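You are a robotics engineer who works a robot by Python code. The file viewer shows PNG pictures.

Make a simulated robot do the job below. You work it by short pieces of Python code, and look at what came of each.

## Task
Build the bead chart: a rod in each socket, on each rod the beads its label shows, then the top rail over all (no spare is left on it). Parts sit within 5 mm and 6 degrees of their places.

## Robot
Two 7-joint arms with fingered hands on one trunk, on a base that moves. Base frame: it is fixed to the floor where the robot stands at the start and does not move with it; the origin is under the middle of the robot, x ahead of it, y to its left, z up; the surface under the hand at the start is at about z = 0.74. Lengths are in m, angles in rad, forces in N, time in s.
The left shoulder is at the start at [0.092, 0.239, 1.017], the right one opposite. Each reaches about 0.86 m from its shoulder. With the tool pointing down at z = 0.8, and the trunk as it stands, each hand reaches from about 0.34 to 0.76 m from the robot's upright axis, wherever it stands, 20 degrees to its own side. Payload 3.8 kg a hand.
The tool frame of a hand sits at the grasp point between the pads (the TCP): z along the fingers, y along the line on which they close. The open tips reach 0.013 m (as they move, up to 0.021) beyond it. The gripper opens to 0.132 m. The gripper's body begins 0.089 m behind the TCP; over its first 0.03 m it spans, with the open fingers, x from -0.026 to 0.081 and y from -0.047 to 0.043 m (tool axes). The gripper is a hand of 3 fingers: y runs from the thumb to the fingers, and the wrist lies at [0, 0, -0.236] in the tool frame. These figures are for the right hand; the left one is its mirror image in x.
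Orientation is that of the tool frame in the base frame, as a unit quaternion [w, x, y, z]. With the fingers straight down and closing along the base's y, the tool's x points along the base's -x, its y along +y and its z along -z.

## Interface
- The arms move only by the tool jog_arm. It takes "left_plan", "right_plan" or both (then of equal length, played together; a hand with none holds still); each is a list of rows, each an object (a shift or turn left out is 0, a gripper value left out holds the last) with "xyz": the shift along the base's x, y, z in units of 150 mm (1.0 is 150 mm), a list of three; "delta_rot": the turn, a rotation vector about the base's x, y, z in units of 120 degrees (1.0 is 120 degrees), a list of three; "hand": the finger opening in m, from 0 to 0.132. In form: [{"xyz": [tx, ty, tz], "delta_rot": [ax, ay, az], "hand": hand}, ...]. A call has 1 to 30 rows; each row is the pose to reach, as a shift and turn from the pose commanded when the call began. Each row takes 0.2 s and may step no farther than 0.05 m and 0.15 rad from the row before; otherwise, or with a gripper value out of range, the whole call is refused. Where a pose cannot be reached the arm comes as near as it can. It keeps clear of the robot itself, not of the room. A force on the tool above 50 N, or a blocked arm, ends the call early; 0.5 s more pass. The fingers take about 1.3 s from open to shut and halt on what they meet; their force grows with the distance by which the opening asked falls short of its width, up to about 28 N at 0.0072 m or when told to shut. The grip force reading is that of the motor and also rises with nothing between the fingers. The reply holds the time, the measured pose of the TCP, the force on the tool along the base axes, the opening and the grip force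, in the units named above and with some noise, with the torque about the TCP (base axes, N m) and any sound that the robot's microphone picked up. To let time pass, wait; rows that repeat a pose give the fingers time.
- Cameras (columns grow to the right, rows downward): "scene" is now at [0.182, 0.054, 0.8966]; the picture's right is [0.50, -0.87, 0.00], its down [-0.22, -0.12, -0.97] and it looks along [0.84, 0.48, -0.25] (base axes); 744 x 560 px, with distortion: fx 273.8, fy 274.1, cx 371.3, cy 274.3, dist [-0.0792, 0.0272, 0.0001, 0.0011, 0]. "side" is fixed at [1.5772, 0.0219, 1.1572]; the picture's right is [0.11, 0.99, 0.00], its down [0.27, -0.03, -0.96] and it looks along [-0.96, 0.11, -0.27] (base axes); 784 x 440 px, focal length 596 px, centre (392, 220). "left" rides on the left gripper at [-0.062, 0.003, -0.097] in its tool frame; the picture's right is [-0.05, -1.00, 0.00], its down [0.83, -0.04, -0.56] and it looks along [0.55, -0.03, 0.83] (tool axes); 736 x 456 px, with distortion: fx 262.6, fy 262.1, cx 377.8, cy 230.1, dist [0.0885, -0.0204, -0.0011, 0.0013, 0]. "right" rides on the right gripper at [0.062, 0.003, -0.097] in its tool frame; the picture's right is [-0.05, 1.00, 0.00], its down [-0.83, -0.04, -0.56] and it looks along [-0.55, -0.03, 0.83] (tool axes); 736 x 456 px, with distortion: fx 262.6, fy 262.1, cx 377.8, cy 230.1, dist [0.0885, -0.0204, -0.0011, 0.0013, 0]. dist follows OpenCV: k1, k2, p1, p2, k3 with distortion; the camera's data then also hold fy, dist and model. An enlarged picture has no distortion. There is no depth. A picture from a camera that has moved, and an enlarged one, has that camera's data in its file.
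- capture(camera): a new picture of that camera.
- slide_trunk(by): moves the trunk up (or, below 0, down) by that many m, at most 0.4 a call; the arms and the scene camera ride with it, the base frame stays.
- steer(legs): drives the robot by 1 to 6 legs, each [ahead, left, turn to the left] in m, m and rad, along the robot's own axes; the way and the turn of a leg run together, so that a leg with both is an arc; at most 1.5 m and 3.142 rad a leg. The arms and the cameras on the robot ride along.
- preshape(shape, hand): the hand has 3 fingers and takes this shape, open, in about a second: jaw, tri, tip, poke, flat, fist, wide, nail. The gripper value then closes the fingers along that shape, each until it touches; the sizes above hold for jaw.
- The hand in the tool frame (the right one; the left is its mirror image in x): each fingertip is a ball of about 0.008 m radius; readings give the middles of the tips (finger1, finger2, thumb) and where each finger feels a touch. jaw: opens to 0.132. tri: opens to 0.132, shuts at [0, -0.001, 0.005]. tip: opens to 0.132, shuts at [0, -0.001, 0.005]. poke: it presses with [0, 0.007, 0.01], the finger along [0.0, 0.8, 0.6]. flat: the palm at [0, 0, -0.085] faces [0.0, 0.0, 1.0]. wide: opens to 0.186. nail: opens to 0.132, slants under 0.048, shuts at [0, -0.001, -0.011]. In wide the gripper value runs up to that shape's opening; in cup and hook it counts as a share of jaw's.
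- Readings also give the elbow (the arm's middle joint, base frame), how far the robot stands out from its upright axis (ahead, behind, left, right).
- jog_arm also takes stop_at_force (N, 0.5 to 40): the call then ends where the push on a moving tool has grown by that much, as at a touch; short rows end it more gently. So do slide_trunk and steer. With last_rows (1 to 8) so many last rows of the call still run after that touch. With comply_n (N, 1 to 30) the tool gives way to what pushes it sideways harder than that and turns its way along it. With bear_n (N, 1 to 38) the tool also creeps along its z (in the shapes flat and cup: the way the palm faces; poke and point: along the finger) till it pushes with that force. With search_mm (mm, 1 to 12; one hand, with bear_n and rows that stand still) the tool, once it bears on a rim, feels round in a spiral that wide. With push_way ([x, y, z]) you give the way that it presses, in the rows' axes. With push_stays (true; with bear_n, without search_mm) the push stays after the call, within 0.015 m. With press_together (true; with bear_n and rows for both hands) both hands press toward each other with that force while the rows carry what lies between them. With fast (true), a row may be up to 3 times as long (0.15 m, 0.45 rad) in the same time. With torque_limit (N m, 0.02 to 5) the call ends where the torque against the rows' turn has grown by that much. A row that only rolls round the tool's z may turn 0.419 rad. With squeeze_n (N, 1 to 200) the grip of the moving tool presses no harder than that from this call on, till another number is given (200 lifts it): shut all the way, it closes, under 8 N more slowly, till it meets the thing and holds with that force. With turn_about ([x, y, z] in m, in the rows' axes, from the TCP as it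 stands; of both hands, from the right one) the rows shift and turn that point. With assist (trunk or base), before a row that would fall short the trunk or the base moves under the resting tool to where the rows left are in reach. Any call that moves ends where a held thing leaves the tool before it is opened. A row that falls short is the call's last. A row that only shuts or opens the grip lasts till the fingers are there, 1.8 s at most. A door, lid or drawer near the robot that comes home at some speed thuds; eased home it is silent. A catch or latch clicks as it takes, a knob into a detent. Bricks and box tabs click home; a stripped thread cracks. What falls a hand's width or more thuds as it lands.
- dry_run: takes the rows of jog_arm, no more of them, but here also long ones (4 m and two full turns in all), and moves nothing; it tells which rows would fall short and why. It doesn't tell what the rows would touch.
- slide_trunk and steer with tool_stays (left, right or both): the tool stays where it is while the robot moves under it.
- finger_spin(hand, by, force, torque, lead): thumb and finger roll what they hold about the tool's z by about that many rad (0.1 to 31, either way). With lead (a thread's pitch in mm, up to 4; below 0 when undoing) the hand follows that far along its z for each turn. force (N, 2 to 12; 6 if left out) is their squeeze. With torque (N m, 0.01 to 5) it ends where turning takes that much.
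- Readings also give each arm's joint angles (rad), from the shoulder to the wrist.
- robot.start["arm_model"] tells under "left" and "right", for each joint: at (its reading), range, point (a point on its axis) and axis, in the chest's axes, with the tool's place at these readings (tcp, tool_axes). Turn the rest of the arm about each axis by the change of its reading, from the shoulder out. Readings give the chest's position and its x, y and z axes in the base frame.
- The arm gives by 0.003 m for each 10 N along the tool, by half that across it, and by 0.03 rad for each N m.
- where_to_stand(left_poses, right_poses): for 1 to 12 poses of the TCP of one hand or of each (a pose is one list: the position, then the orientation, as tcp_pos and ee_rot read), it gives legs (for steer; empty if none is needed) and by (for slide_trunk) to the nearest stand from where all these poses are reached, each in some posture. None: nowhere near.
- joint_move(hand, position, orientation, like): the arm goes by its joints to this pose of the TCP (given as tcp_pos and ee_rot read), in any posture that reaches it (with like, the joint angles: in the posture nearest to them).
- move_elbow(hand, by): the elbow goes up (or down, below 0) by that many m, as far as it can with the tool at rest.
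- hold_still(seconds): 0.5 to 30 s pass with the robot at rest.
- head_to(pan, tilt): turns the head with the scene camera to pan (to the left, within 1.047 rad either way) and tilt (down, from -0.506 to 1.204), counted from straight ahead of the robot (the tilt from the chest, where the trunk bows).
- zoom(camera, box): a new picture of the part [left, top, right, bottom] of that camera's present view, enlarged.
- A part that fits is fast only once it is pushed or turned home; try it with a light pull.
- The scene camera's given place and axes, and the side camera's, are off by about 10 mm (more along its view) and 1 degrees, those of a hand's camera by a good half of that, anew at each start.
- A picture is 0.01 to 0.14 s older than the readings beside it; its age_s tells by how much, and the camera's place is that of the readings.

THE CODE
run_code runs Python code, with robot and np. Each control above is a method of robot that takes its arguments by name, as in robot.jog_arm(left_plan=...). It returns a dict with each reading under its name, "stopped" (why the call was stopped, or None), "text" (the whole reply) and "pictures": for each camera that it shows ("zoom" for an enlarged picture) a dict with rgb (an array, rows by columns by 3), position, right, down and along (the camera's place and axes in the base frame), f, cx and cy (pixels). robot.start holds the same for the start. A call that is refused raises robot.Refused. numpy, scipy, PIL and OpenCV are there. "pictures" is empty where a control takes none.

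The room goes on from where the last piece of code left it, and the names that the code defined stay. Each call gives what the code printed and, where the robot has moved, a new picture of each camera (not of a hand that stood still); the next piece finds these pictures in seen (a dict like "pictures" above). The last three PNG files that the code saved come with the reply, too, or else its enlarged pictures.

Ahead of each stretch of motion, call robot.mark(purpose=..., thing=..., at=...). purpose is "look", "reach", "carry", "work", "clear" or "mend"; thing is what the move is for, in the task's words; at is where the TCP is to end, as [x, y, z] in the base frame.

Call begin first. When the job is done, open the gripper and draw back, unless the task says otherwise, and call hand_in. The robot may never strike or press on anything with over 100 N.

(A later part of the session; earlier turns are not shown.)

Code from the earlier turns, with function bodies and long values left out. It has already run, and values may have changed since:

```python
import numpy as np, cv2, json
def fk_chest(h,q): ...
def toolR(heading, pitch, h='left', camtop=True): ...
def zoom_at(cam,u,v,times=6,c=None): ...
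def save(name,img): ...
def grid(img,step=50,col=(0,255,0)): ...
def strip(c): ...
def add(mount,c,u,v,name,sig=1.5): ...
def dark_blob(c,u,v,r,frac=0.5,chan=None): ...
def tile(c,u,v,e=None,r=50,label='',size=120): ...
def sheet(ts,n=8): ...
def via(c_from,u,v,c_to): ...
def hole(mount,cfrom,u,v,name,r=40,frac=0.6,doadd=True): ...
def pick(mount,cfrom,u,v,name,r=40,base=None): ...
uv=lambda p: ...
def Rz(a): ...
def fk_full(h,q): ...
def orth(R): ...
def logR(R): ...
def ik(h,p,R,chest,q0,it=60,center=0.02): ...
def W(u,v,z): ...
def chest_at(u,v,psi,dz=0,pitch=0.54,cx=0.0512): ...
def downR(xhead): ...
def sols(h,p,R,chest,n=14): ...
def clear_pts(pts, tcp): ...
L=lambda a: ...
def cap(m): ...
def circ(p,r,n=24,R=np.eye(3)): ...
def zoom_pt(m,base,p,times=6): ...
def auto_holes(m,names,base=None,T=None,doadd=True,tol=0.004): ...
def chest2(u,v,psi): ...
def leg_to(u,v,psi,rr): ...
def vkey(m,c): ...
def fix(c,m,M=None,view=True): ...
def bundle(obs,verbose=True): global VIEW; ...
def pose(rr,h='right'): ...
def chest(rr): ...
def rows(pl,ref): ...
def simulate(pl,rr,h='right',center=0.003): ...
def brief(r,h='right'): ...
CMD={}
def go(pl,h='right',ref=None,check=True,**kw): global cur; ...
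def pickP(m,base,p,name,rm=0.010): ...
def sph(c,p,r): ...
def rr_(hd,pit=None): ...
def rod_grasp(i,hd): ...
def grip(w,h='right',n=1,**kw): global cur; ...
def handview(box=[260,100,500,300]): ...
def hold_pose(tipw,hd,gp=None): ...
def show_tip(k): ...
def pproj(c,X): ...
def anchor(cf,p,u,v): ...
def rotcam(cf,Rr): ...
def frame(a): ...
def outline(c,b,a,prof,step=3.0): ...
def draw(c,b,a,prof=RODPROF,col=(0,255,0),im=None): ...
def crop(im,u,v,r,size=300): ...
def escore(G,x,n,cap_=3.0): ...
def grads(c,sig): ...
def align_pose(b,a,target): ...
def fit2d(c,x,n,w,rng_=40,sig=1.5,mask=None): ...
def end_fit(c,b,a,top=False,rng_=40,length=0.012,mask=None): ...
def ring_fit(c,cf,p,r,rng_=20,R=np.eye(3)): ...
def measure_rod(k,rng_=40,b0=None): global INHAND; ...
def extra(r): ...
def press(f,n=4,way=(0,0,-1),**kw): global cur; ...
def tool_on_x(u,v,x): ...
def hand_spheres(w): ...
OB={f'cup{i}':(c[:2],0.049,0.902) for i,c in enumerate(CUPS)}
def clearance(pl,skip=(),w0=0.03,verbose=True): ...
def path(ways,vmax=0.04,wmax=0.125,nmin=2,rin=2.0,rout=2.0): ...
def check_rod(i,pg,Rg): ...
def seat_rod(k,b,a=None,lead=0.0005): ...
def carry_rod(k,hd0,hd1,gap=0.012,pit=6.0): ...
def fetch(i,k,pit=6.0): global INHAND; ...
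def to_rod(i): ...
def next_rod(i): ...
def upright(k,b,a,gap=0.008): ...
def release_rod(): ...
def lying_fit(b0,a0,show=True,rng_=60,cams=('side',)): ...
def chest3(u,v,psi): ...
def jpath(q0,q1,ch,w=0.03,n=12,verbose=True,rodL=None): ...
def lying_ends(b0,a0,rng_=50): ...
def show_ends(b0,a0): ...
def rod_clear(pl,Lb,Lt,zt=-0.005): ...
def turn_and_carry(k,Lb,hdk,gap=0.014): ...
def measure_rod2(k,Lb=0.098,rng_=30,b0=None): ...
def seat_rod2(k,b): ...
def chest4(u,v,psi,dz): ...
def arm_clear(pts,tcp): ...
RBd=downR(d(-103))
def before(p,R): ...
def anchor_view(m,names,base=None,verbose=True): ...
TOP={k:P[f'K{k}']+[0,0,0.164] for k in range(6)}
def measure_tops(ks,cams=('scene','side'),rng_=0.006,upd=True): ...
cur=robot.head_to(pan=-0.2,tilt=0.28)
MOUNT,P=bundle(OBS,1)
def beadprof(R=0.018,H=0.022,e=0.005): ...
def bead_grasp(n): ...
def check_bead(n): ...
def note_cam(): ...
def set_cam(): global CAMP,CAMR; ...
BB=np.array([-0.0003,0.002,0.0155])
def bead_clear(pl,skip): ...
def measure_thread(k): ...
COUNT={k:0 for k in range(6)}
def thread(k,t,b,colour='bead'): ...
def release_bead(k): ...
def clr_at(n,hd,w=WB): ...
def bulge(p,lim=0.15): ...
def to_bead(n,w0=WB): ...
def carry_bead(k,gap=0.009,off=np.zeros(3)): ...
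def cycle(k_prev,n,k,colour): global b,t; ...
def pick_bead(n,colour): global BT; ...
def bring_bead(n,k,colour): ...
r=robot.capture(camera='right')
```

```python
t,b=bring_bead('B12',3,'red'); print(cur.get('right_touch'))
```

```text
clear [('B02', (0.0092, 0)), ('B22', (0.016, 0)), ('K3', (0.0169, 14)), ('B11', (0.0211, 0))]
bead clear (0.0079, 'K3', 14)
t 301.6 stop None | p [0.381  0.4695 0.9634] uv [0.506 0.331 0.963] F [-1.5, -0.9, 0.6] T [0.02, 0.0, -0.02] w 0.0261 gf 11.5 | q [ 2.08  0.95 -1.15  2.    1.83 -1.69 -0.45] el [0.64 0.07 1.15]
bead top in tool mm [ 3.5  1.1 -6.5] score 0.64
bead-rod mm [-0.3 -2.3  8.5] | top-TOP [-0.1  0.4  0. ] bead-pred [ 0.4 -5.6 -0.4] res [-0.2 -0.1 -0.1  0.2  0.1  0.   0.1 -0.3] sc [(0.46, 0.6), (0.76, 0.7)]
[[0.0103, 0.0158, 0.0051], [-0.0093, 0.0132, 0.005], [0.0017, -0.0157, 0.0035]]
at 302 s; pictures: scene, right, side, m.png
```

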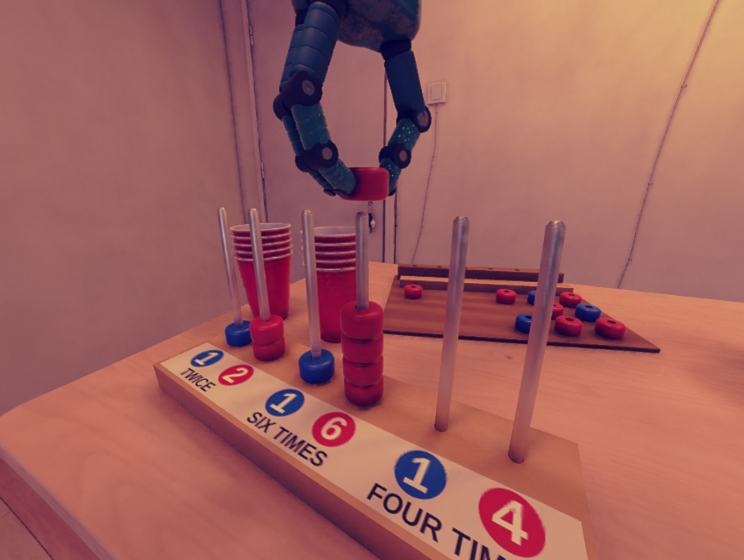

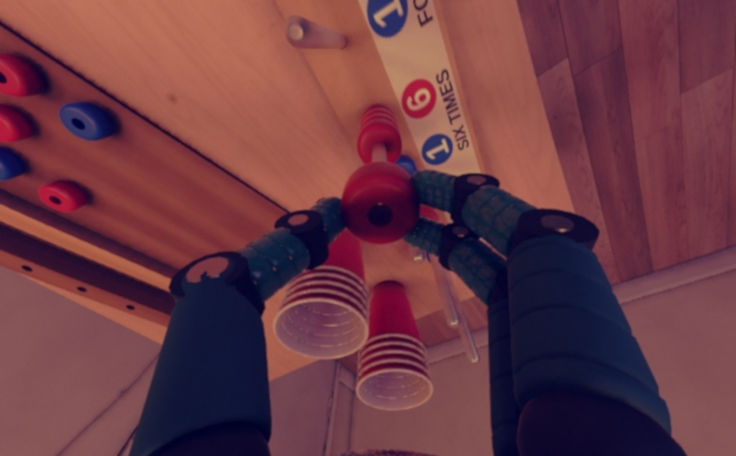

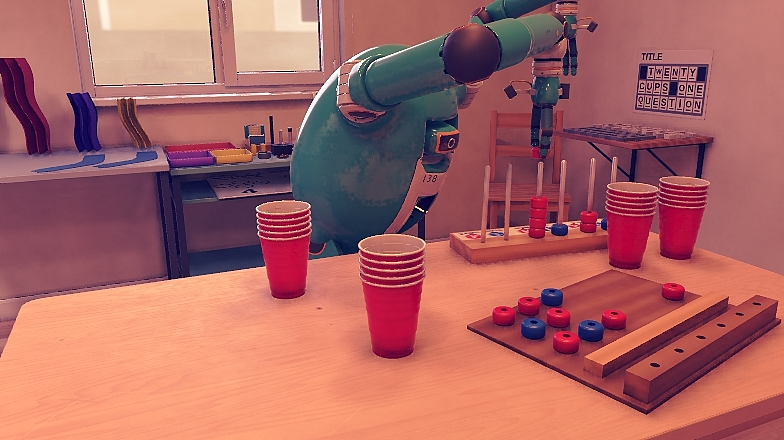

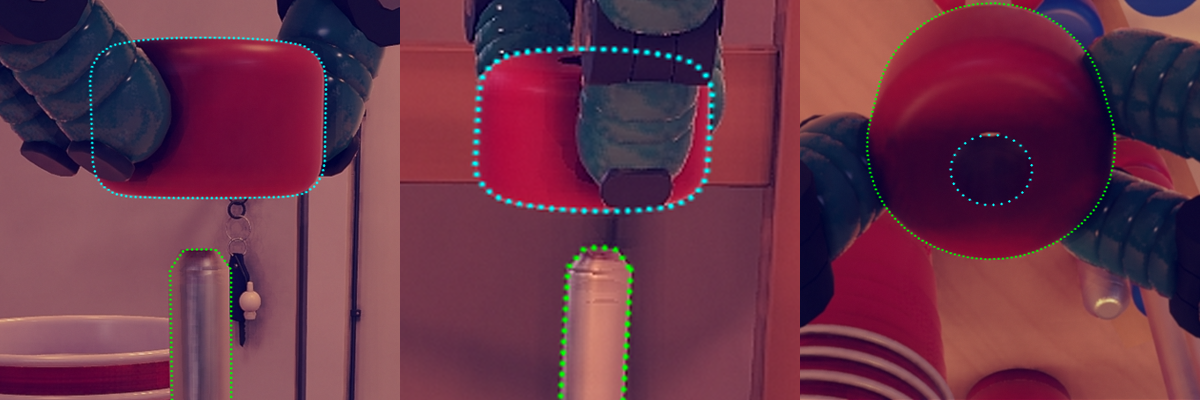

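```python
for n in list(OB):
    if n[0]=='B': P[n]=P[n]-[0.0004,0.0020,0]
cycle(3,'B22',3,'red')
```

```text
t 303.1 stop None | p [0.382  0.4701 0.9442] uv [0.507 0.332 0.944] F [-0.5, 0.3, -0.3] T [0.01, 0.03, -0.04] w 0.0261 gf 12.0 | q [ 2.05  0.94 -1.17  2.01  1.79 -1.67 -0.45] el [0.65 0.07 1.14]
t 304.5 stop None | p [0.3809 0.4706 0.8825] uv [0.506 0.333 0.882] F [1.0, 0.0, 0.4] T [-0.01, 0.02, 0.0] w 0.0261 gf 11.9 | q [ 1.95  0.92 -1.25  2.05  1.66 -1.57 -0.44] el [0.65 0.07 1.12]
t 306.8 stop None | p [0.3839 0.4705 0.9694] uv [0.509 0.332 0.969] F [0.6, 0.7, 0.5] T [-0.01, -0.01, -0.01] w 0.049 gf 0.0 | q [ 2.09  0.95 -1.13  1.98  1.84 -1.71 -0.46] el [0.64 0.07 1.16]
    []
clear [('B22', (0.009, 14)), ('K3', (0.0148, 1)), ('B21', (0.0153, 14)), ('K2', (0.0267, 1))]
t 310.1 stop None | p [0.7711 0.451  0.7644] uv [0.872 0.195 0.764] F [0.4, 0.5, 0.2] T [-0.01, -0.03, 0.01] w 0.0513 gf 0.1 | q [ 1.65  1.08 -1.23  0.97  1.58 -1.42 -1.75] el [ 0.66 -0.01  1.05]
t 311.8 stop None | p [0.7712 0.4509 0.7647] uv [0.872 0.195 0.765] F [0.2, 0.1, 0.2] T [0.01, 0.04, -0.01] w 0.0278 gf 8.2 | q [ 1.65  1.09 -1.23  0.97  1.58 -1.42 -1.75] el [ 0.66 -0.01  1.05]
   tips [[0.0119, 0.0211, 0.0052], [-0.0117, 0.0223, 0.005], [-0.0001, -0.0217, 0.0042]] ['right_touch: [[0.0094, 0.0162, 0.0051], [-0.0092, 0.0165, 0.0054], [-0.002, -0.0158, 0.0044]]']
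bead top in tool mm [-1.5  2.9 -6.5] score 0.83
grip ok True
clear [('K3', (0.0166, 14)), ('B21', (0.0193, 0)), ('K2', (0.03, 14)), ('B11', (0.0486, 0))]
bead clear (0.0079, 'K3', 14)
t 315.3 stop None | p [0.3831 0.4644 0.9628] uv [0.506 0.326 0.963] F [0.9, 0.2, 0.2] T [0.01, -0.03, -0.03] w 0.028 gf 8.5 | q [ 2.09  0.96 -1.14  2.01  1.85 -1.69 -0.45] el [0.65 0.06 1.15]
bead top in tool mm [-3.   2.5 -6.5] score 0.73
bead-rod mm [ 1.2 -0.   8.4] | top-TOP [ 0.1 -0.2  0. ] bead-pred [-0.   1.1  0.1] res [-0.   0.   0.1  0.3 -0.1  0.1 -0.  -0.3] sc [(0.48, 0.62), (0.77, 0.74)]
at 315 s; pictures: scene, right, side, g.png, m.png
```

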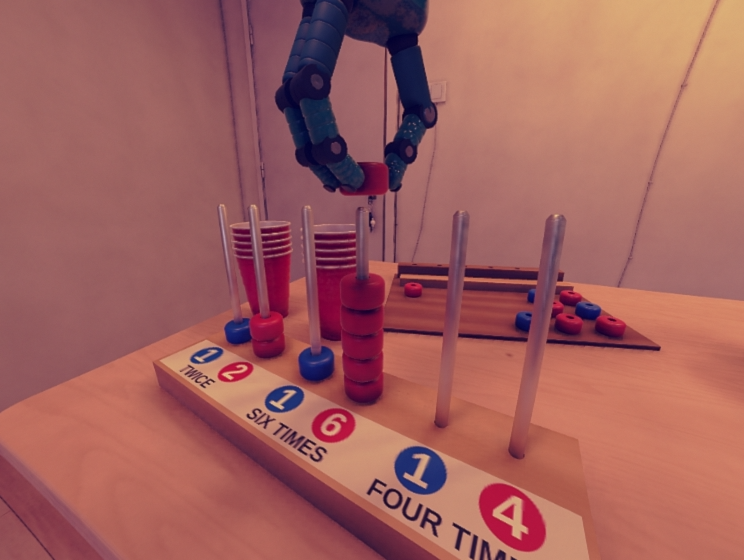

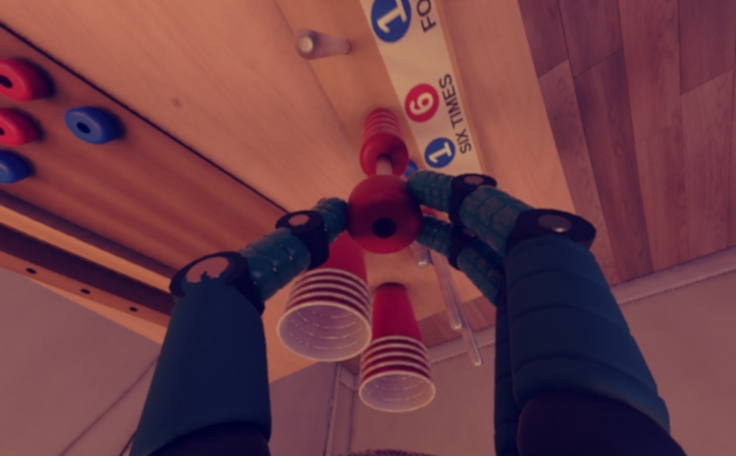

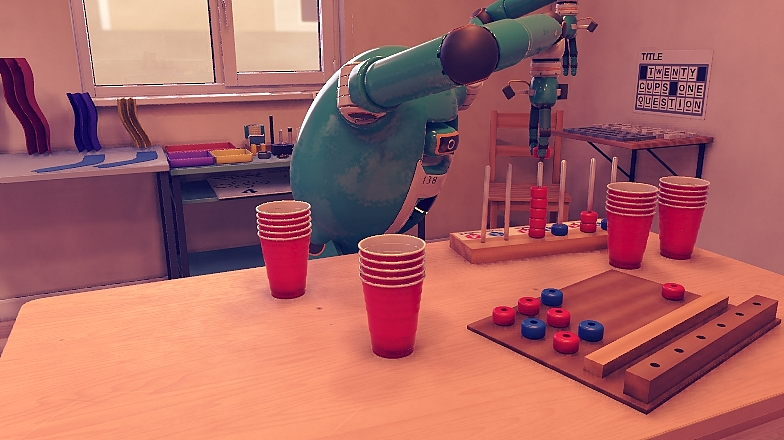

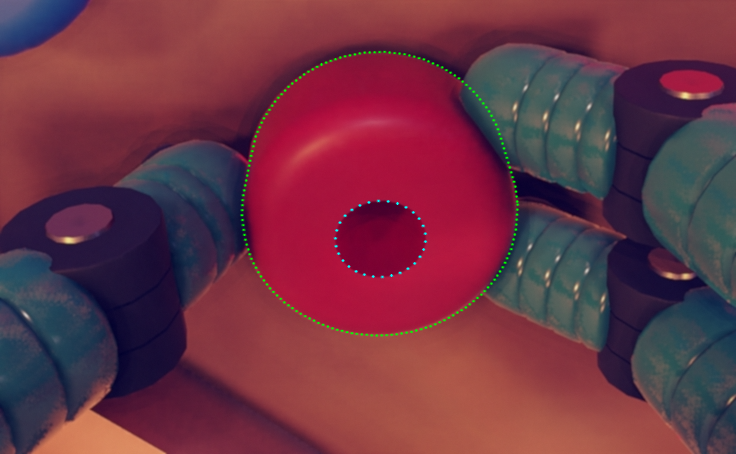

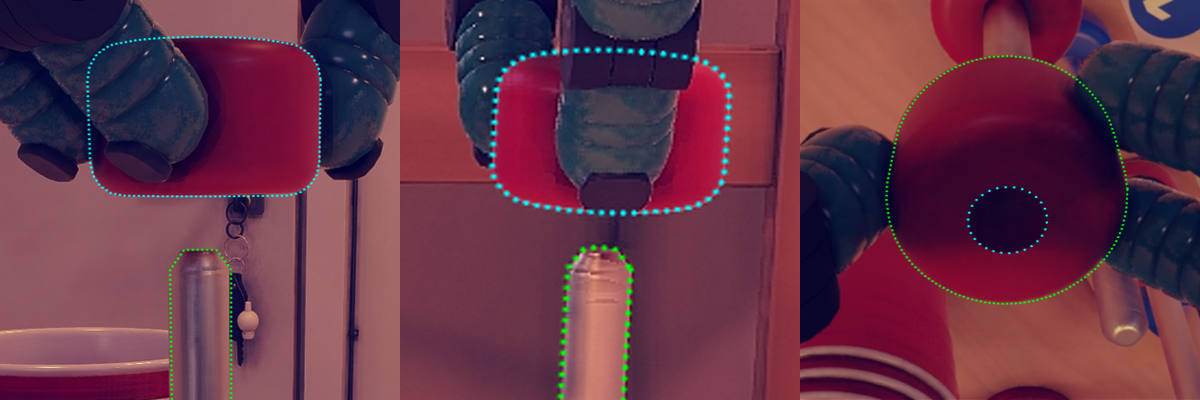

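```python
cycle(3,None,None,None)
for n in ('B02','B11','B01','B00','B20'):
    pl,pg=to_bead(n); print(n); clearance(pl); simulate(pl,cur,center=0.001)
```

```text
t 316.8 stop None | p [0.3829 0.4642 0.9436] uv [0.506 0.326 0.944] F [-0.4, -0.4, -1.1] T [0.01, -0.03, -0.02] w 0.028 gf 8.3 | q [ 2.07  0.96 -1.18  2.03  1.81 -1.66 -0.44] el [0.65 0.06 1.15]
t 317.9 stop None | p [0.3816 0.4653 0.9016] uv [0.505 0.327 0.902] F [0.8, 0.4, 0.1] T [0.02, -0.02, 0.02] w 0.028 gf 8.2 | q [ 2.    0.94 -1.22  2.06  1.72 -1.61 -0.43] el [0.65 0.07 1.12]
t 320.1 stop None | p [0.3807 0.4651 0.9687] uv [0.504 0.327 0.969] F [-0.2, 0.0, -0.2] T [0.04, 0.01, 0.0] w 0.0495 gf 0.0 | q [ 2.12  0.96 -1.15  2.    1.86 -1.69 -0.45] el [0.64 0.07 1.16]
    []
B02
clear [('B02', (0.009, 12)), ('K3', (0.015, 1)), ('B01', (0.015, 12)), ('B11', (0.017, 12))]
0 [0.51 0.32 0.97] [ 2.11  0.99 -1.16  2.    1.86 -1.69 -0.47] e0 m0.31 c0.19 [0.65 0.06 1.16]
3 [0.61 0.26 0.96] [ 2.    1.25 -1.14  1.96  1.84 -1.71 -0.8 ] e0 m0.30 c0.19 [ 0.65 -0.03  1.15]
6 [0.71 0.2  0.91] [ 1.84  1.42 -1.17  1.83  1.74 -1.62 -1.16] e0 m0.39 c0.18 [ 0.64 -0.09  1.13]
9 [0.76 0.17 0.81] [ 1.64  1.42 -1.24  1.69  1.62 -1.41 -1.34] e0 m0.60 c0.12 [ 0.64 -0.1   1.09]
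12 [0.76 0.17 0.76] [ 1.57  1.38 -1.27  1.66  1.57 -1.32 -1.34] e0 m0.68 c0.07 [ 0.64 -0.1   1.07]
B11
clear [('B01', (0.0027, 14)), ('B11', (0.009, 14)), ('B02', (0.0143, 14)), ('B21', (0.0143, 14))]
0 [0.51 0.32 0.97] [ 2.11  0.99 -1.16  2.    1.86 -1.69 -0.47] e0 m0.31 c0.19 [0.65 0.06 1.16]
3 [0.61 0.26 0.96] [ 2.01  1.25 -1.14  1.96  1.84 -1.72 -0.8 ] e0 m0.29 c0.19 [ 0.65 -0.03  1.15]
6 [0.71 0.2  0.94] [ 1.89  1.43 -1.15  1.78  1.77 -1.69 -1.18] e0 m0.32 c0.18 [ 0.64 -0.09  1.14]
9 [0.8  0.14 0.88] [ 1.74  1.47 -1.2   1.54  1.7  -1.55 -1.51] e0 m0.46 c0.16 [ 0.64 -0.11  1.12]
12 [0.83 0.12 0.79] [ 1.58  1.4  -1.25  1.4   1.64 -1.37 -1.63] e0 m0.64 c0.10 [ 0.64 -0.1   1.08]
14 [0.83 0.12 0.76] [ 1.55  1.38 -1.25  1.38  1.63 -1.33 -1.63] e0 m0.68 c0.07 [ 0.64 -0.1   1.07]
B01
clear [('B02', (0.0047, 13)), ('B01', (0.009, 13)), ('B11', (0.0144, 13)), ('K3', (0.0147, 1))]
0 [0.51 0.32 0.97] [ 2.11  0.99 -1.15  2.01  1.87 -1.69 -0.47] e0 m0.31 c0.19 [0.65 0.06 1.16]
3 [0.6  0.25 0.96] [ 2.    1.29 -1.13  2.02  1.85 -1.71 -0.78] e0 m0.30 c0.20 [ 0.65 -0.04  1.15]
6 [0.7  0.17 0.93] [ 1.84  1.52 -1.14  1.9   1.79 -1.64 -1.16] e0 m0.36 c0.18 [ 0.63 -0.12  1.14]
9 [0.76 0.12 0.85] [ 1.64  1.58 -1.21  1.75  1.69 -1.44 -1.43] e0 m0.57 c0.16 [ 0.62 -0.14  1.12]
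12 [0.77 0.11 0.77] [ 1.52  1.52 -1.26  1.68  1.62 -1.28 -1.47] e0 m0.73 c0.08 [ 0.63 -0.14  1.09]
13 [0.77 0.11 0.76] [ 1.51  1.51 -1.26  1.68  1.61 -1.27 -1.47] e0 m0.74 c0.07 [ 0.63 -0.14  1.09]
B00
clear [('B01', (0.005, 14)), ('B00', (0.009, 14)), ('B10', (0.0143, 14)), ('K3', (0.0148, 1))]
0 [0.51 0.32 0.97] [ 2.11  0.99 -1.15  2.01  1.87 -1.69 -0.47] e0 m0.31 c0.19 [0.65 0.06 1.16]
3 [0.59 0.24 0.96] [ 2.    1.31 -1.12  2.06  1.87 -1.71 -0.76] e0 m0.30 c0.20 [ 0.65 -0.05  1.15]
6 [0.68 0.15 0.95] [ 1.85  1.59 -1.12  1.97  1.83 -1.66 -1.15] e0 m0.35 c0.17 [ 0.62 -0.14  1.15]
9 [0.76 0.08 0.88] [ 1.66  1.71 -1.19  1.79  1.76 -1.48 -1.5 ] e0 m0.53 c0.15 [ 0.6  -0.17  1.14]
12 [0.79 0.05 0.79] [ 1.49  1.65 -1.27  1.67  1.69 -1.26 -1.62] e0 m0.75 c0.09 [ 0.61 -0.17  1.11]
14 [0.79 0.05 0.76] [ 1.45  1.63 -1.28  1.66  1.67 -1.21 -1.61] e0 m0.79 c0.07 [ 0.61 -0.17  1.1 ]
B20
clear [('B10', (0.0028, 15)), ('B21', (0.0049, 15)), ('B20', (0.009, 15)), ('B11', (0.0138, 15))]
0 [0.51 0.32 0.97] [ 2.11  0.99 -1.16  2.    1.86 -1.69 -0.48] e0 m0.31 c0.19 [0.65 0.06 1.16]
3 [0.62 0.26 0.97] [ 2.    1.26 -1.13  1.95  1.84 -1.72 -0.82] e0 m0.29 c0.19 [ 0.65 -0.03  1.15]
6 [0.73 0.19 0.95] [ 1.9   1.44 -1.15  1.73  1.78 -1.71 -1.24] e0 m0.30 c0.18 [ 0.64 -0.09  1.14]
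9 [0.83 0.12 0.91] [ 1.78  1.46 -1.19  1.39  1.7  -1.62 -1.63] e0 m0.39 c0.17 [ 0.64 -0.1   1.12]
12 [0.9  0.08 0.81] [ 1.64  1.33 -1.23  1.02  1.67 -1.46 -1.94] e0 m0.55 c0.12 [ 0.65 -0.08  1.08]
15 [0.9  0.08 0.76] [ 1.56  1.28 -1.22  0.97  1.66 -1.38 -1.96] e0 m0.63 c0.07 [ 0.65 -0.07  1.06]
at 320 s; pictures: scene, right, side
```

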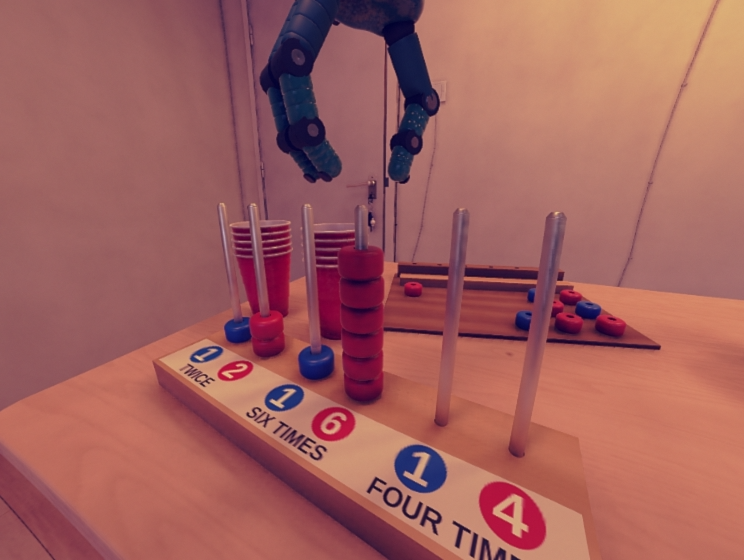

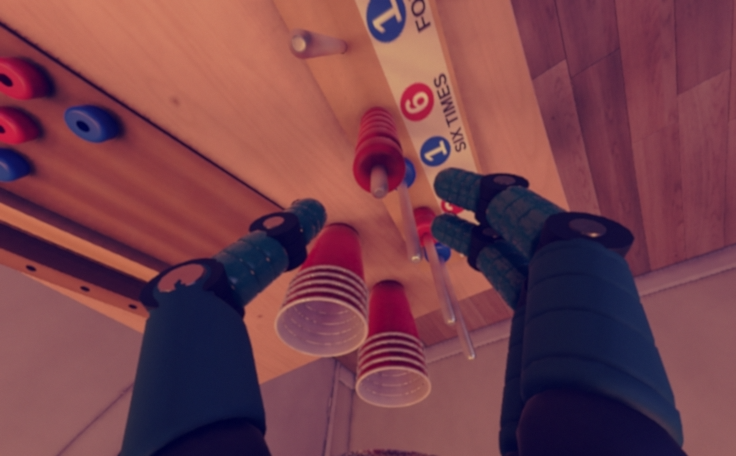

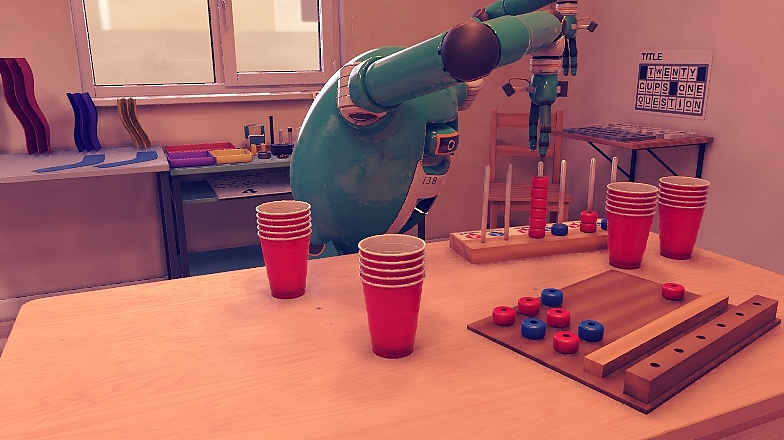

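```python
if pick_bead('B02','blue'): t,b=bring_bead('B02',4,'blue')
```

```text
clear [('B02', (0.009, 12)), ('K3', (0.015, 1)), ('B01', (0.015, 12)), ('B11', (0.017, 12))]
t 323.0 stop None | p [0.6727 0.3883 0.7658] uv [0.759 0.165 0.766] F [0.5, 0.6, -0.9] T [0.0, 0.01, -0.02] w 0.0519 gf 0.0 | q [ 1.57  1.39 -1.27  1.66  1.57 -1.32 -1.35] el [ 0.64 -0.1   1.08]
t 324.5 stop None | p [0.6727 0.3884 0.7663] uv [0.759 0.165 0.766] F [-0.2, -0.8, 0.5] T [0.01, -0.03, -0.03] w 0.0268 gf 12.2 | q [ 1.57  1.39 -1.27  1.66  1.57 -1.32 -1.35] el [ 0.64 -0.1   1.08]
   tips [[0.0123, 0.0167, 0.0044], [-0.0123, 0.0225, 0.0053], [0.0001, -0.022, 0.004]] ['right_touch: [[0.008, 0.0114, 0.0047], [-0.0099, 0.0157, 0.0047], [-0.0017, -0.0158, 0.0041]]']
bead top in tool mm [-5.9  0.3 -4.9] score 0.55
grip ok True
clear [('K4', (0.0171, 12)), ('B01', (0.0191, 0)), ('B11', (0.0285, 0)), ('K5', (0.0361, 12))]
bead clear (0.0079, 'K4', 12)
t 327.7 stop None | p [0.3967 0.3959 0.9632] uv [0.498 0.257 0.963] F [-1.1, -0.1, 0.5] T [-0.01, -0.01, 0.0] w 0.0249 gf 12.4 | q [ 2.06  1.16 -1.1   2.25  1.92 -1.66 -0.41] el [0.65 0.   1.17]
bead top in tool mm [-5.2  1.  -6.5] score 0.51
bead-rod mm [3.4 4.8 9.4] | top-TOP [-1.7 -3.3 -0.3] bead-pred [2.  4.1 0.3] res [ 0.5  0.2 -0.4 -2.5  0.9 -2.3 -0.6  2.8] sc [(0.75, 0.54), (0.63, 0.85)]
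at 328 s; pictures: scene, right, side, g.png, m.png
```

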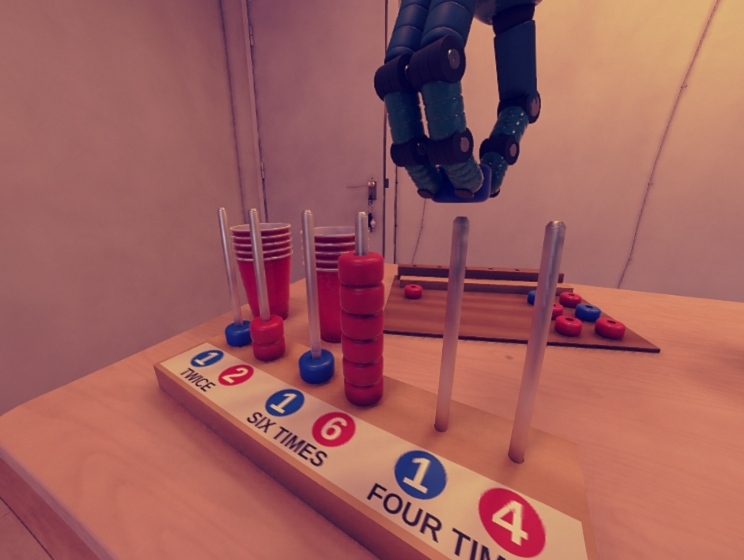

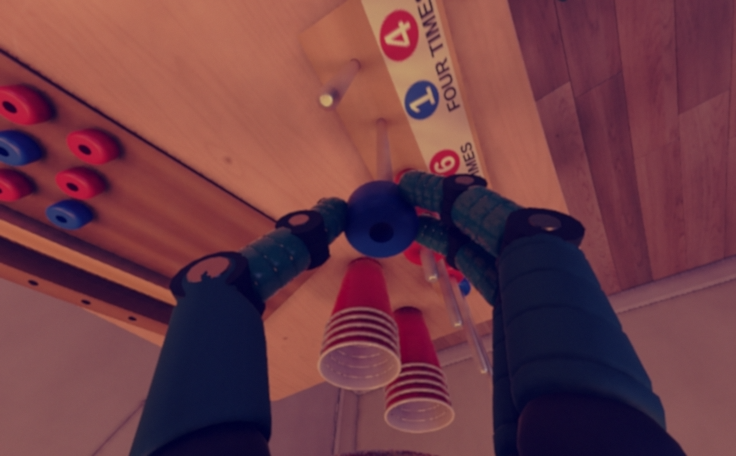

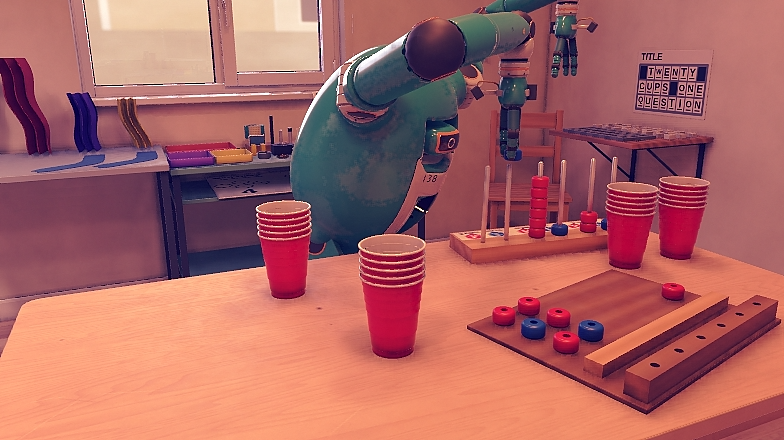

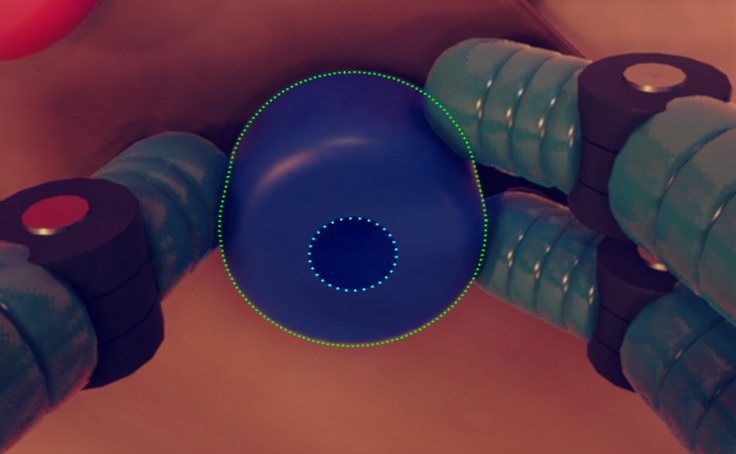

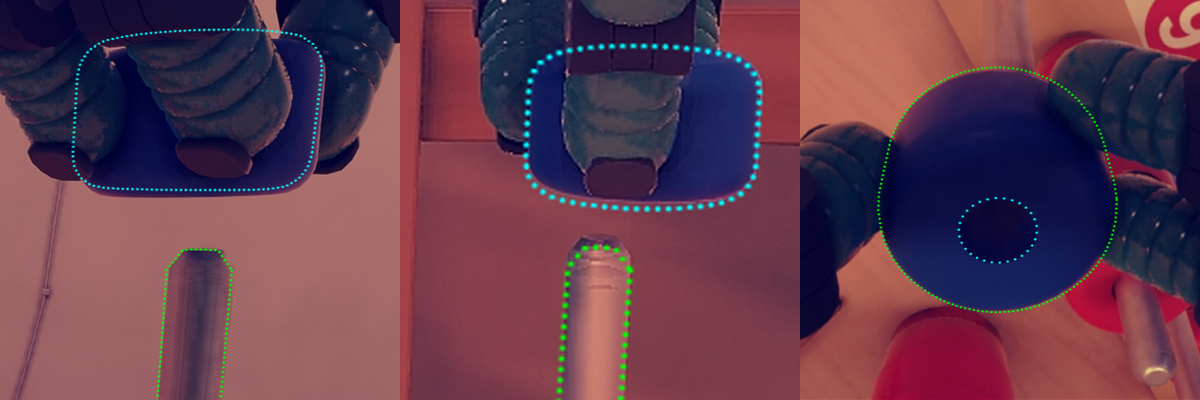

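```python
TOP[4]=np.r_[P['K4'][:2]+[0.0002,0.0],0.9389]
BB0=BB.copy(); BB=BB0+[-0.0042,-0.001,0]
t,b=measure_thread(4); BB=BB0
print(measure_tops((4,5),upd=False))
```

```text
bead top in tool mm [-5.2  1.  -6.5] score 0.5
bead-rod mm [4.3 4.9 9.4] | top-TOP [-0.2 -0.1 -0.3] bead-pred [ 0.5 -0.1  0.4] res [ 0.3  0.3 -0.3 -2.7  0.5 -2.3 -0.3  3. ] sc [(0.75, 0.59), (0.6, 0.84)]
4 top-socket mm [ -0.9  -0.3 163.7] res [ 0.  -0.   0.1 -0.1] sc [0.77, 0.61]
5 top-socket mm [  2.8   4.9 163.7] res [ 0.1  0.1  0.1 -0.1] sc [0.65, 0.64]
{4: array([0.392 , 0.3955, 0.9388]), 5: array([0.4058, 0.3466, 0.9389])}
at 328 s; pictures: m.png, tops.png
```

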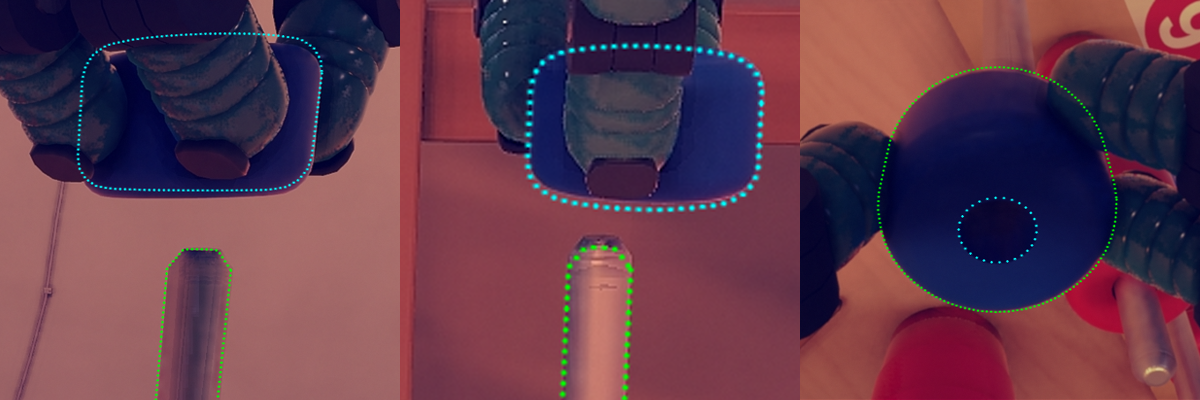

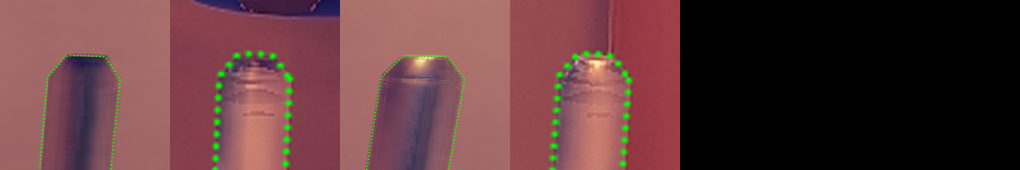

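```python
t=np.array([0.3925,0.3956,0.9389]); b=t+[0.0048,0.0051,0.0085]; TOP[4]=t.copy()
for n in list(OB):
    if n[0]=='B': P[n]=P[n]+[0.0,0.001,0]
cycle(4,'B01',5,'red')
```

```text
t 329.1 stop None | p [0.392  0.3909 0.9446] uv [0.492 0.253 0.945] F [0.1, 0.3, -0.6] T [0.01, 0.0, -0.03] w 0.0249 gf 11.9 | q [ 2.02  1.15 -1.12  2.29  1.87 -1.63 -0.38] el [0.65 0.   1.15]
t 330.8 stop None | p [0.3919 0.3903 0.8697] uv [0.492 0.253 0.87 ] F [-1.1, 0.4, -0.3] T [-0.01, 0.02, -0.01] w 0.0249 gf 11.8 | q [ 1.88  1.12 -1.23  2.34  1.66 -1.53 -0.35] el [0.66 0.   1.11]
t 333.3 stop None | p [0.3907 0.3902 0.9689] uv [0.491 0.253 0.969] F [-0.3, -0.6, 1.5] T [0.01, 0.02, 0.02] w 0.0497 gf 0.1 | q [ 2.06  1.15 -1.08  2.26  1.93 -1.67 -0.38] el [ 0.65 -0.    1.17]
    ['heard: thud']
clear [('B01', (0.009, 11)), ('B11', (0.0135, 12)), ('K4', (0.0146, 1)), ('B00', (0.0162, 12))]
t 336.3 stop None | p [0.7062 0.3407 0.7647] uv [0.776 0.11  0.765] F [0.4, 0.7, 0.1] T [0.04, 0.0, -0.03] w 0.0517 gf 0.0 | q [ 1.5   1.5  -1.26  1.66  1.61 -1.27 -1.48] el [ 0.63 -0.13  1.09]
t 337.8 stop None | p [0.7064 0.3408 0.7649] uv [0.777 0.11  0.765] F [-0.3, -0.1, 0.3] T [0.0, -0.02, -0.03] w 0.0281 gf 8.7 | q [ 1.5   1.5  -1.26  1.66  1.61 -1.27 -1.48] el [ 0.63 -0.13  1.09]
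   tips [[0.0118, 0.0233, 0.0053], [-0.0119, 0.0213, 0.0049], [0.0005, -0.0219, 0.0048]] ['right_touch: [[0.0093, 0.0166, 0.0051], [-0.0075, 0.015, 0.0057], [0.0022, -0.0149, 0.0037]]']
bead top in tool mm [ 2.5  2.3 -6.3] score 0.81
grip ok True
clear [('K5', (0.0167, 13)), ('B11', (0.0171, 0)), ('B00', (0.0202, 0)), ('K4', (0.0262, 13))]
bead clear (0.0079, 'K5', 13)
t 341.1 stop None | p [0.407  0.3478 0.9631] uv [0.493 0.208 0.963] F [0.1, -0.5, 0.5] T [-0.03, 0.03, 0.02] w 0.0265 gf 8.5 | q [ 2.03  1.31 -1.04  2.39  1.98 -1.65 -0.41] el [ 0.64 -0.05  1.16]
bead top in tool mm [ 2.5  2.3 -6.5] score 0.66
bead-rod mm [-1.9 -1.6  9.5] | top-TOP [ 0.7  0.1 -0.3] bead-pred [-0.4 -3.4  0.6] res [ 0.1  0.3 -0.4 -1.7  0.4 -1.6 -0.3  2. ] sc [(0.68, 0.66), (0.57, 0.78)]
at 341 s; pictures: scene, right, side, g.png, m.png
```

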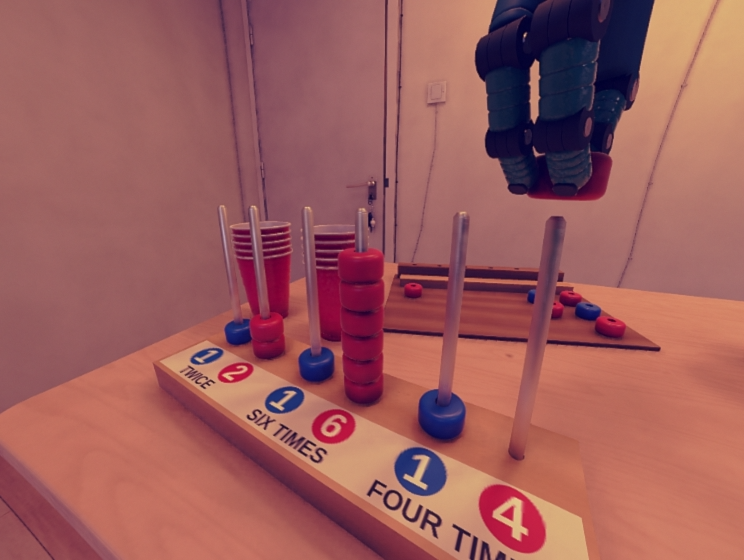

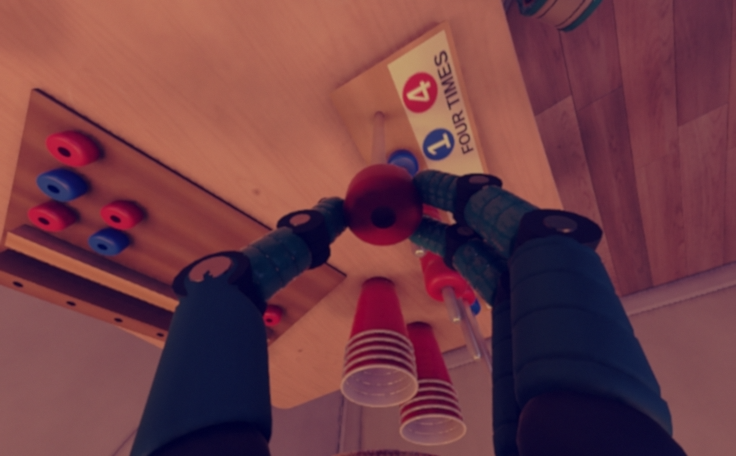

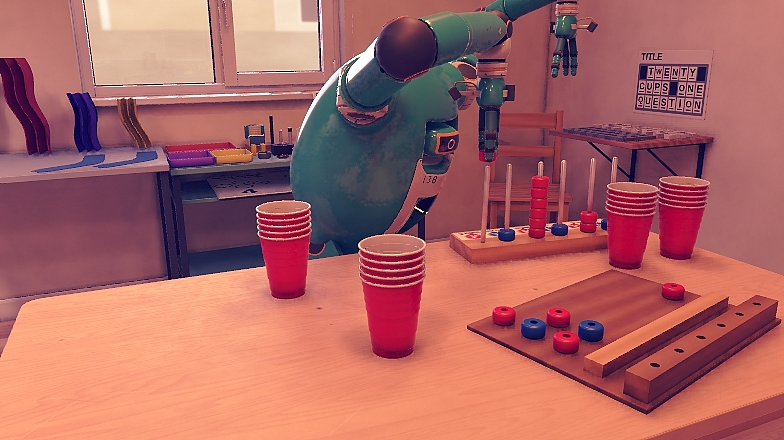

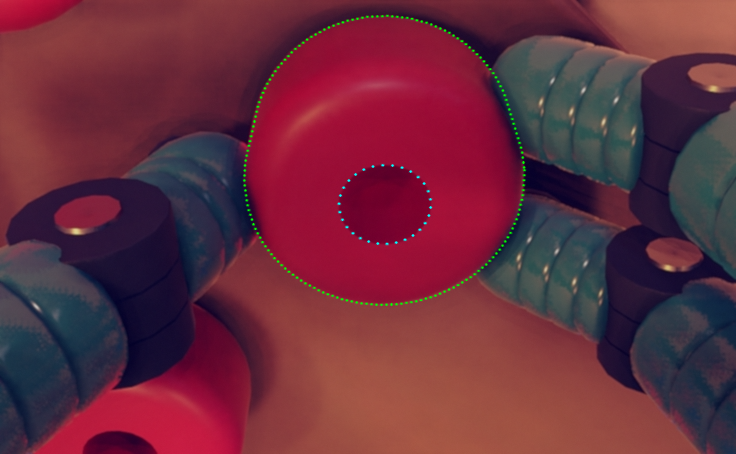

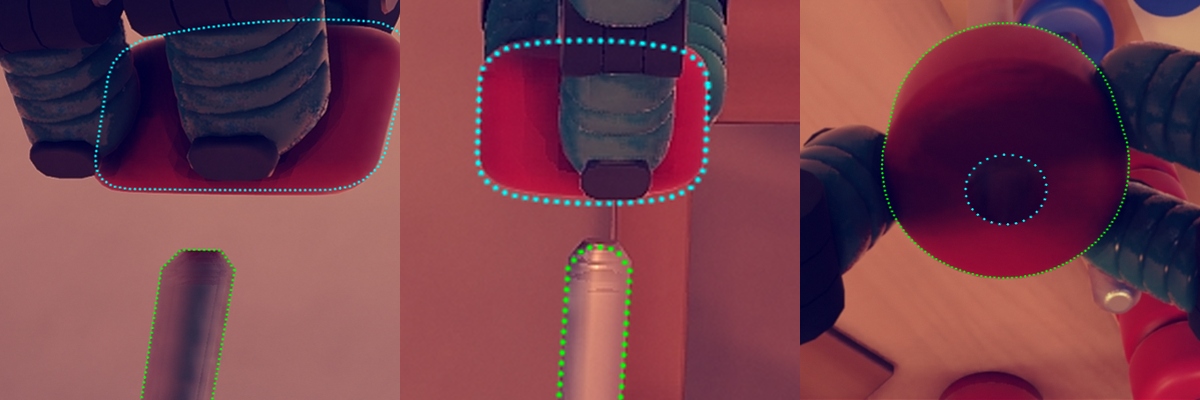

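```python
print(robot.start['arm_model']['right']['range'] if 'range' in robot.start['arm_model']['right'] else robot.start['arm_model']['right'])
pc,Rcm=CMD['right']
for dz in (0.05,0.104):
    print(robot.dry_run(right_plan=rows([(pc+[-0.002,-0.004,-dz],Rcm,None)],CMD['right']))['text'])
print(cur['text'])
```

```text
[[-1.15192, 2.96706], [-0.40143, 2.56563], [-2.56563, 2.56563], [0.03491, 2.51327], [-2.86234, 2.86234], [-2.00713, 2.00713], [-3.00197, 3.00197]]
every row is in reach
right fingertips at the last pose, as now bent (base frame): [[0.383, 0.337, 0.909], [0.391, 0.359, 0.909], [0.429, 0.338, 0.91]]
every row is in reach
right fingertips at the last pose, as now bent (base frame): [[0.383, 0.337, 0.855], [0.391, 0.359, 0.855], [0.429, 0.338, 0.856]]
t: 341.1
left_tcp_pos: [-0.0709, 0.6834, 1.1073]
left_ee_rot: [-0.001, -0.442, 0.897, 0.0]
left_wrist_force: [-0.1, -0.3, -0.2]
left_wrist_torque: [0.01, 0.0, 0.0]
left_grip_width: 0.1319
left_grip_force: 0.0
left_shape: jaw
left_fingertips: [[-0.0119, 0.0736, 0.0049], [0.0127, 0.0738, 0.0047], [0.0001, -0.0749, 0.0041]]
left_joint angles: [1.384, 2.316, -0.485, 1.939, -0.859, 1.836, -1.208]
left_elbow: [-0.299, 0.5143, 1.2483]
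right_tcp_pos: [0.407, 0.3478, 0.9631]
right_ee_rot: [0.002, -0.623, 0.782, 0.001]
right_wrist_force: [0.1, -0.5, 0.5]
right_wrist_torque: [-0.03, 0.03, 0.02]
right_grip_width: 0.0265
right_grip_force: 8.5
right_shape: jaw
right_fingertips: [[0.0118, 0.0233, 0.0053], [-0.0119, 0.0201, 0.005], [0.0005, -0.0219, 0.0048]]
right_touch: [[0.0107, 0.017, 0.0049], [-0.0094, 0.0153, 0.0054], [0.0025, -0.0144, 0.004]]
right_joint angles: [2.03, 1.309, -1.044, 2.391, 1.981, -1.648, -0.412]
right_elbow: [0.6287, 0.1506, 1.1628]
right joints allow a turn about the tool's z of: [3.491, -2.618]
trunk travel left (down, up): [-0.377, 0.104]
robot x, y, heading: [0.0788, 0.1775, 0.914]
stands out: [0.399, 0.28, 0.584, 0.519]
chest position: [0.1044, 0.2103, 1.0772]
chest axes: [[0.546, 0.7091, -0.4461], [-0.7924, 0.6101, -0.0001], [0.2721, 0.3535, 0.895]]
head pan, tilt: [-0.201, 0.281]
at 341 s; pictures: scene, side
```

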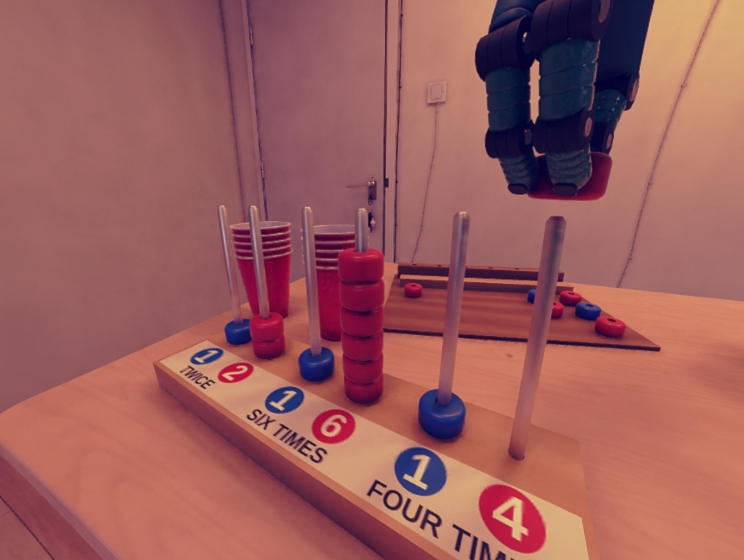

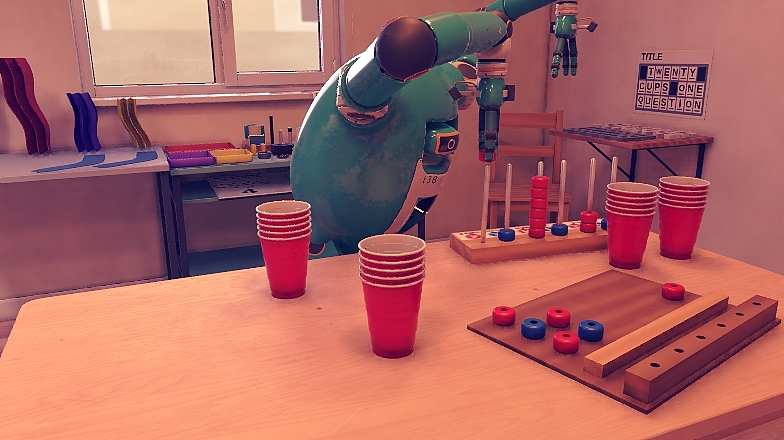

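```python
def thread(k,t,b,colour='bead'):
    pc,Rcm=CMD['right']; gap=b[2]-t[2]; pn=pc+(t-b)*[1,1,0]
    pl=[(pc+(pn-pc)*f-[0,0,dz],Rcm,None) for f,dz in ((0.8,gap*0.35),(1,gap*0.75))]+[(pn-[0,0,gap+dz],Rcm,None) for dz in (0.002,0.006,0.011)]
    go(pl,stop_at_force=3)
    if cur['stopped']: extra(cur); return False
    pc=CMD['right'][0]; zb=t[2]-0.011
    rest=P[f'K{k}'][2]+0.022*COUNT[k]; zend=max(t[2]-0.079-0.0155,rest+0.002)
    ax=(P[f'K{k}']+[-0.0003,-0.0002,0]-t)*[1,1,0]; na=np.linalg.norm(ax)
    if na>0.002: ax*=1+0.0008/na
    pe=pc+ax+[0,0,zend-zb]
    pl=path([(pc,Rcm,None),(pc+ax*0.9+[0,0,(zend-zb)*0.5],Rcm,None),(pe,Rcm,None)],vmax=0.022,rin=1.5,rout=2)
    assert clearance(pl,skip=(f'K{k}',),w0=0.046,verbose=False)>0.004
    go(pl)
    if cur['stopped'] or np.linalg.norm(cur['right_wrist_force'])>4: extra(cur); return False
    return True
b[2]-=0.0006
cycle(5,None,None,None)
print(measure_tops((4,5),upd=False))
```

```text
t 342.6 stop None | p [0.4105 0.3483 0.944 ] uv [0.497 0.207 0.944] F [0.2, 0.3, -0.1] T [-0.02, 0.02, -0.03] w 0.0265 gf 8.4 | q [ 1.99  1.31 -1.08  2.41  1.92 -1.61 -0.42] el [ 0.65 -0.05  1.16]
t 344.2 stop None | p [0.408  0.3436 0.8598] uv [0.493 0.203 0.86 ] F [0.4, 0.0, -0.2] T [0.0, 0.01, -0.01] w 0.0265 gf 7.9 | q [ 1.8   1.27 -1.19  2.49  1.64 -1.51 -0.37] el [ 0.65 -0.05  1.11]
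t 346.7 stop None | p [0.4061 0.3417 0.9693] uv [0.491 0.202 0.969] F [-0.3, -0.2, 0.4] T [-0.02, 0.0, 0.0] w 0.0484 gf 0.0 | q [ 2.05  1.32 -1.04  2.4   2.   -1.65 -0.41] el [ 0.64 -0.05  1.17]
    []
4 top-socket mm [ -0.5  -0.2 163.7] res [ 0.1  0.1  0.1 -0.2] sc [0.67, 0.62]
5 top-socket mm [ -2.    0.7 163.4] res [ 0.2 -0.   0.3 -0.1] sc [0.44, 0.59]
{4: array([0.3924, 0.3956, 0.9389]), 5: array([0.4009, 0.3424, 0.9386])}
at 347 s; pictures: scene, right, side, tops.png
```

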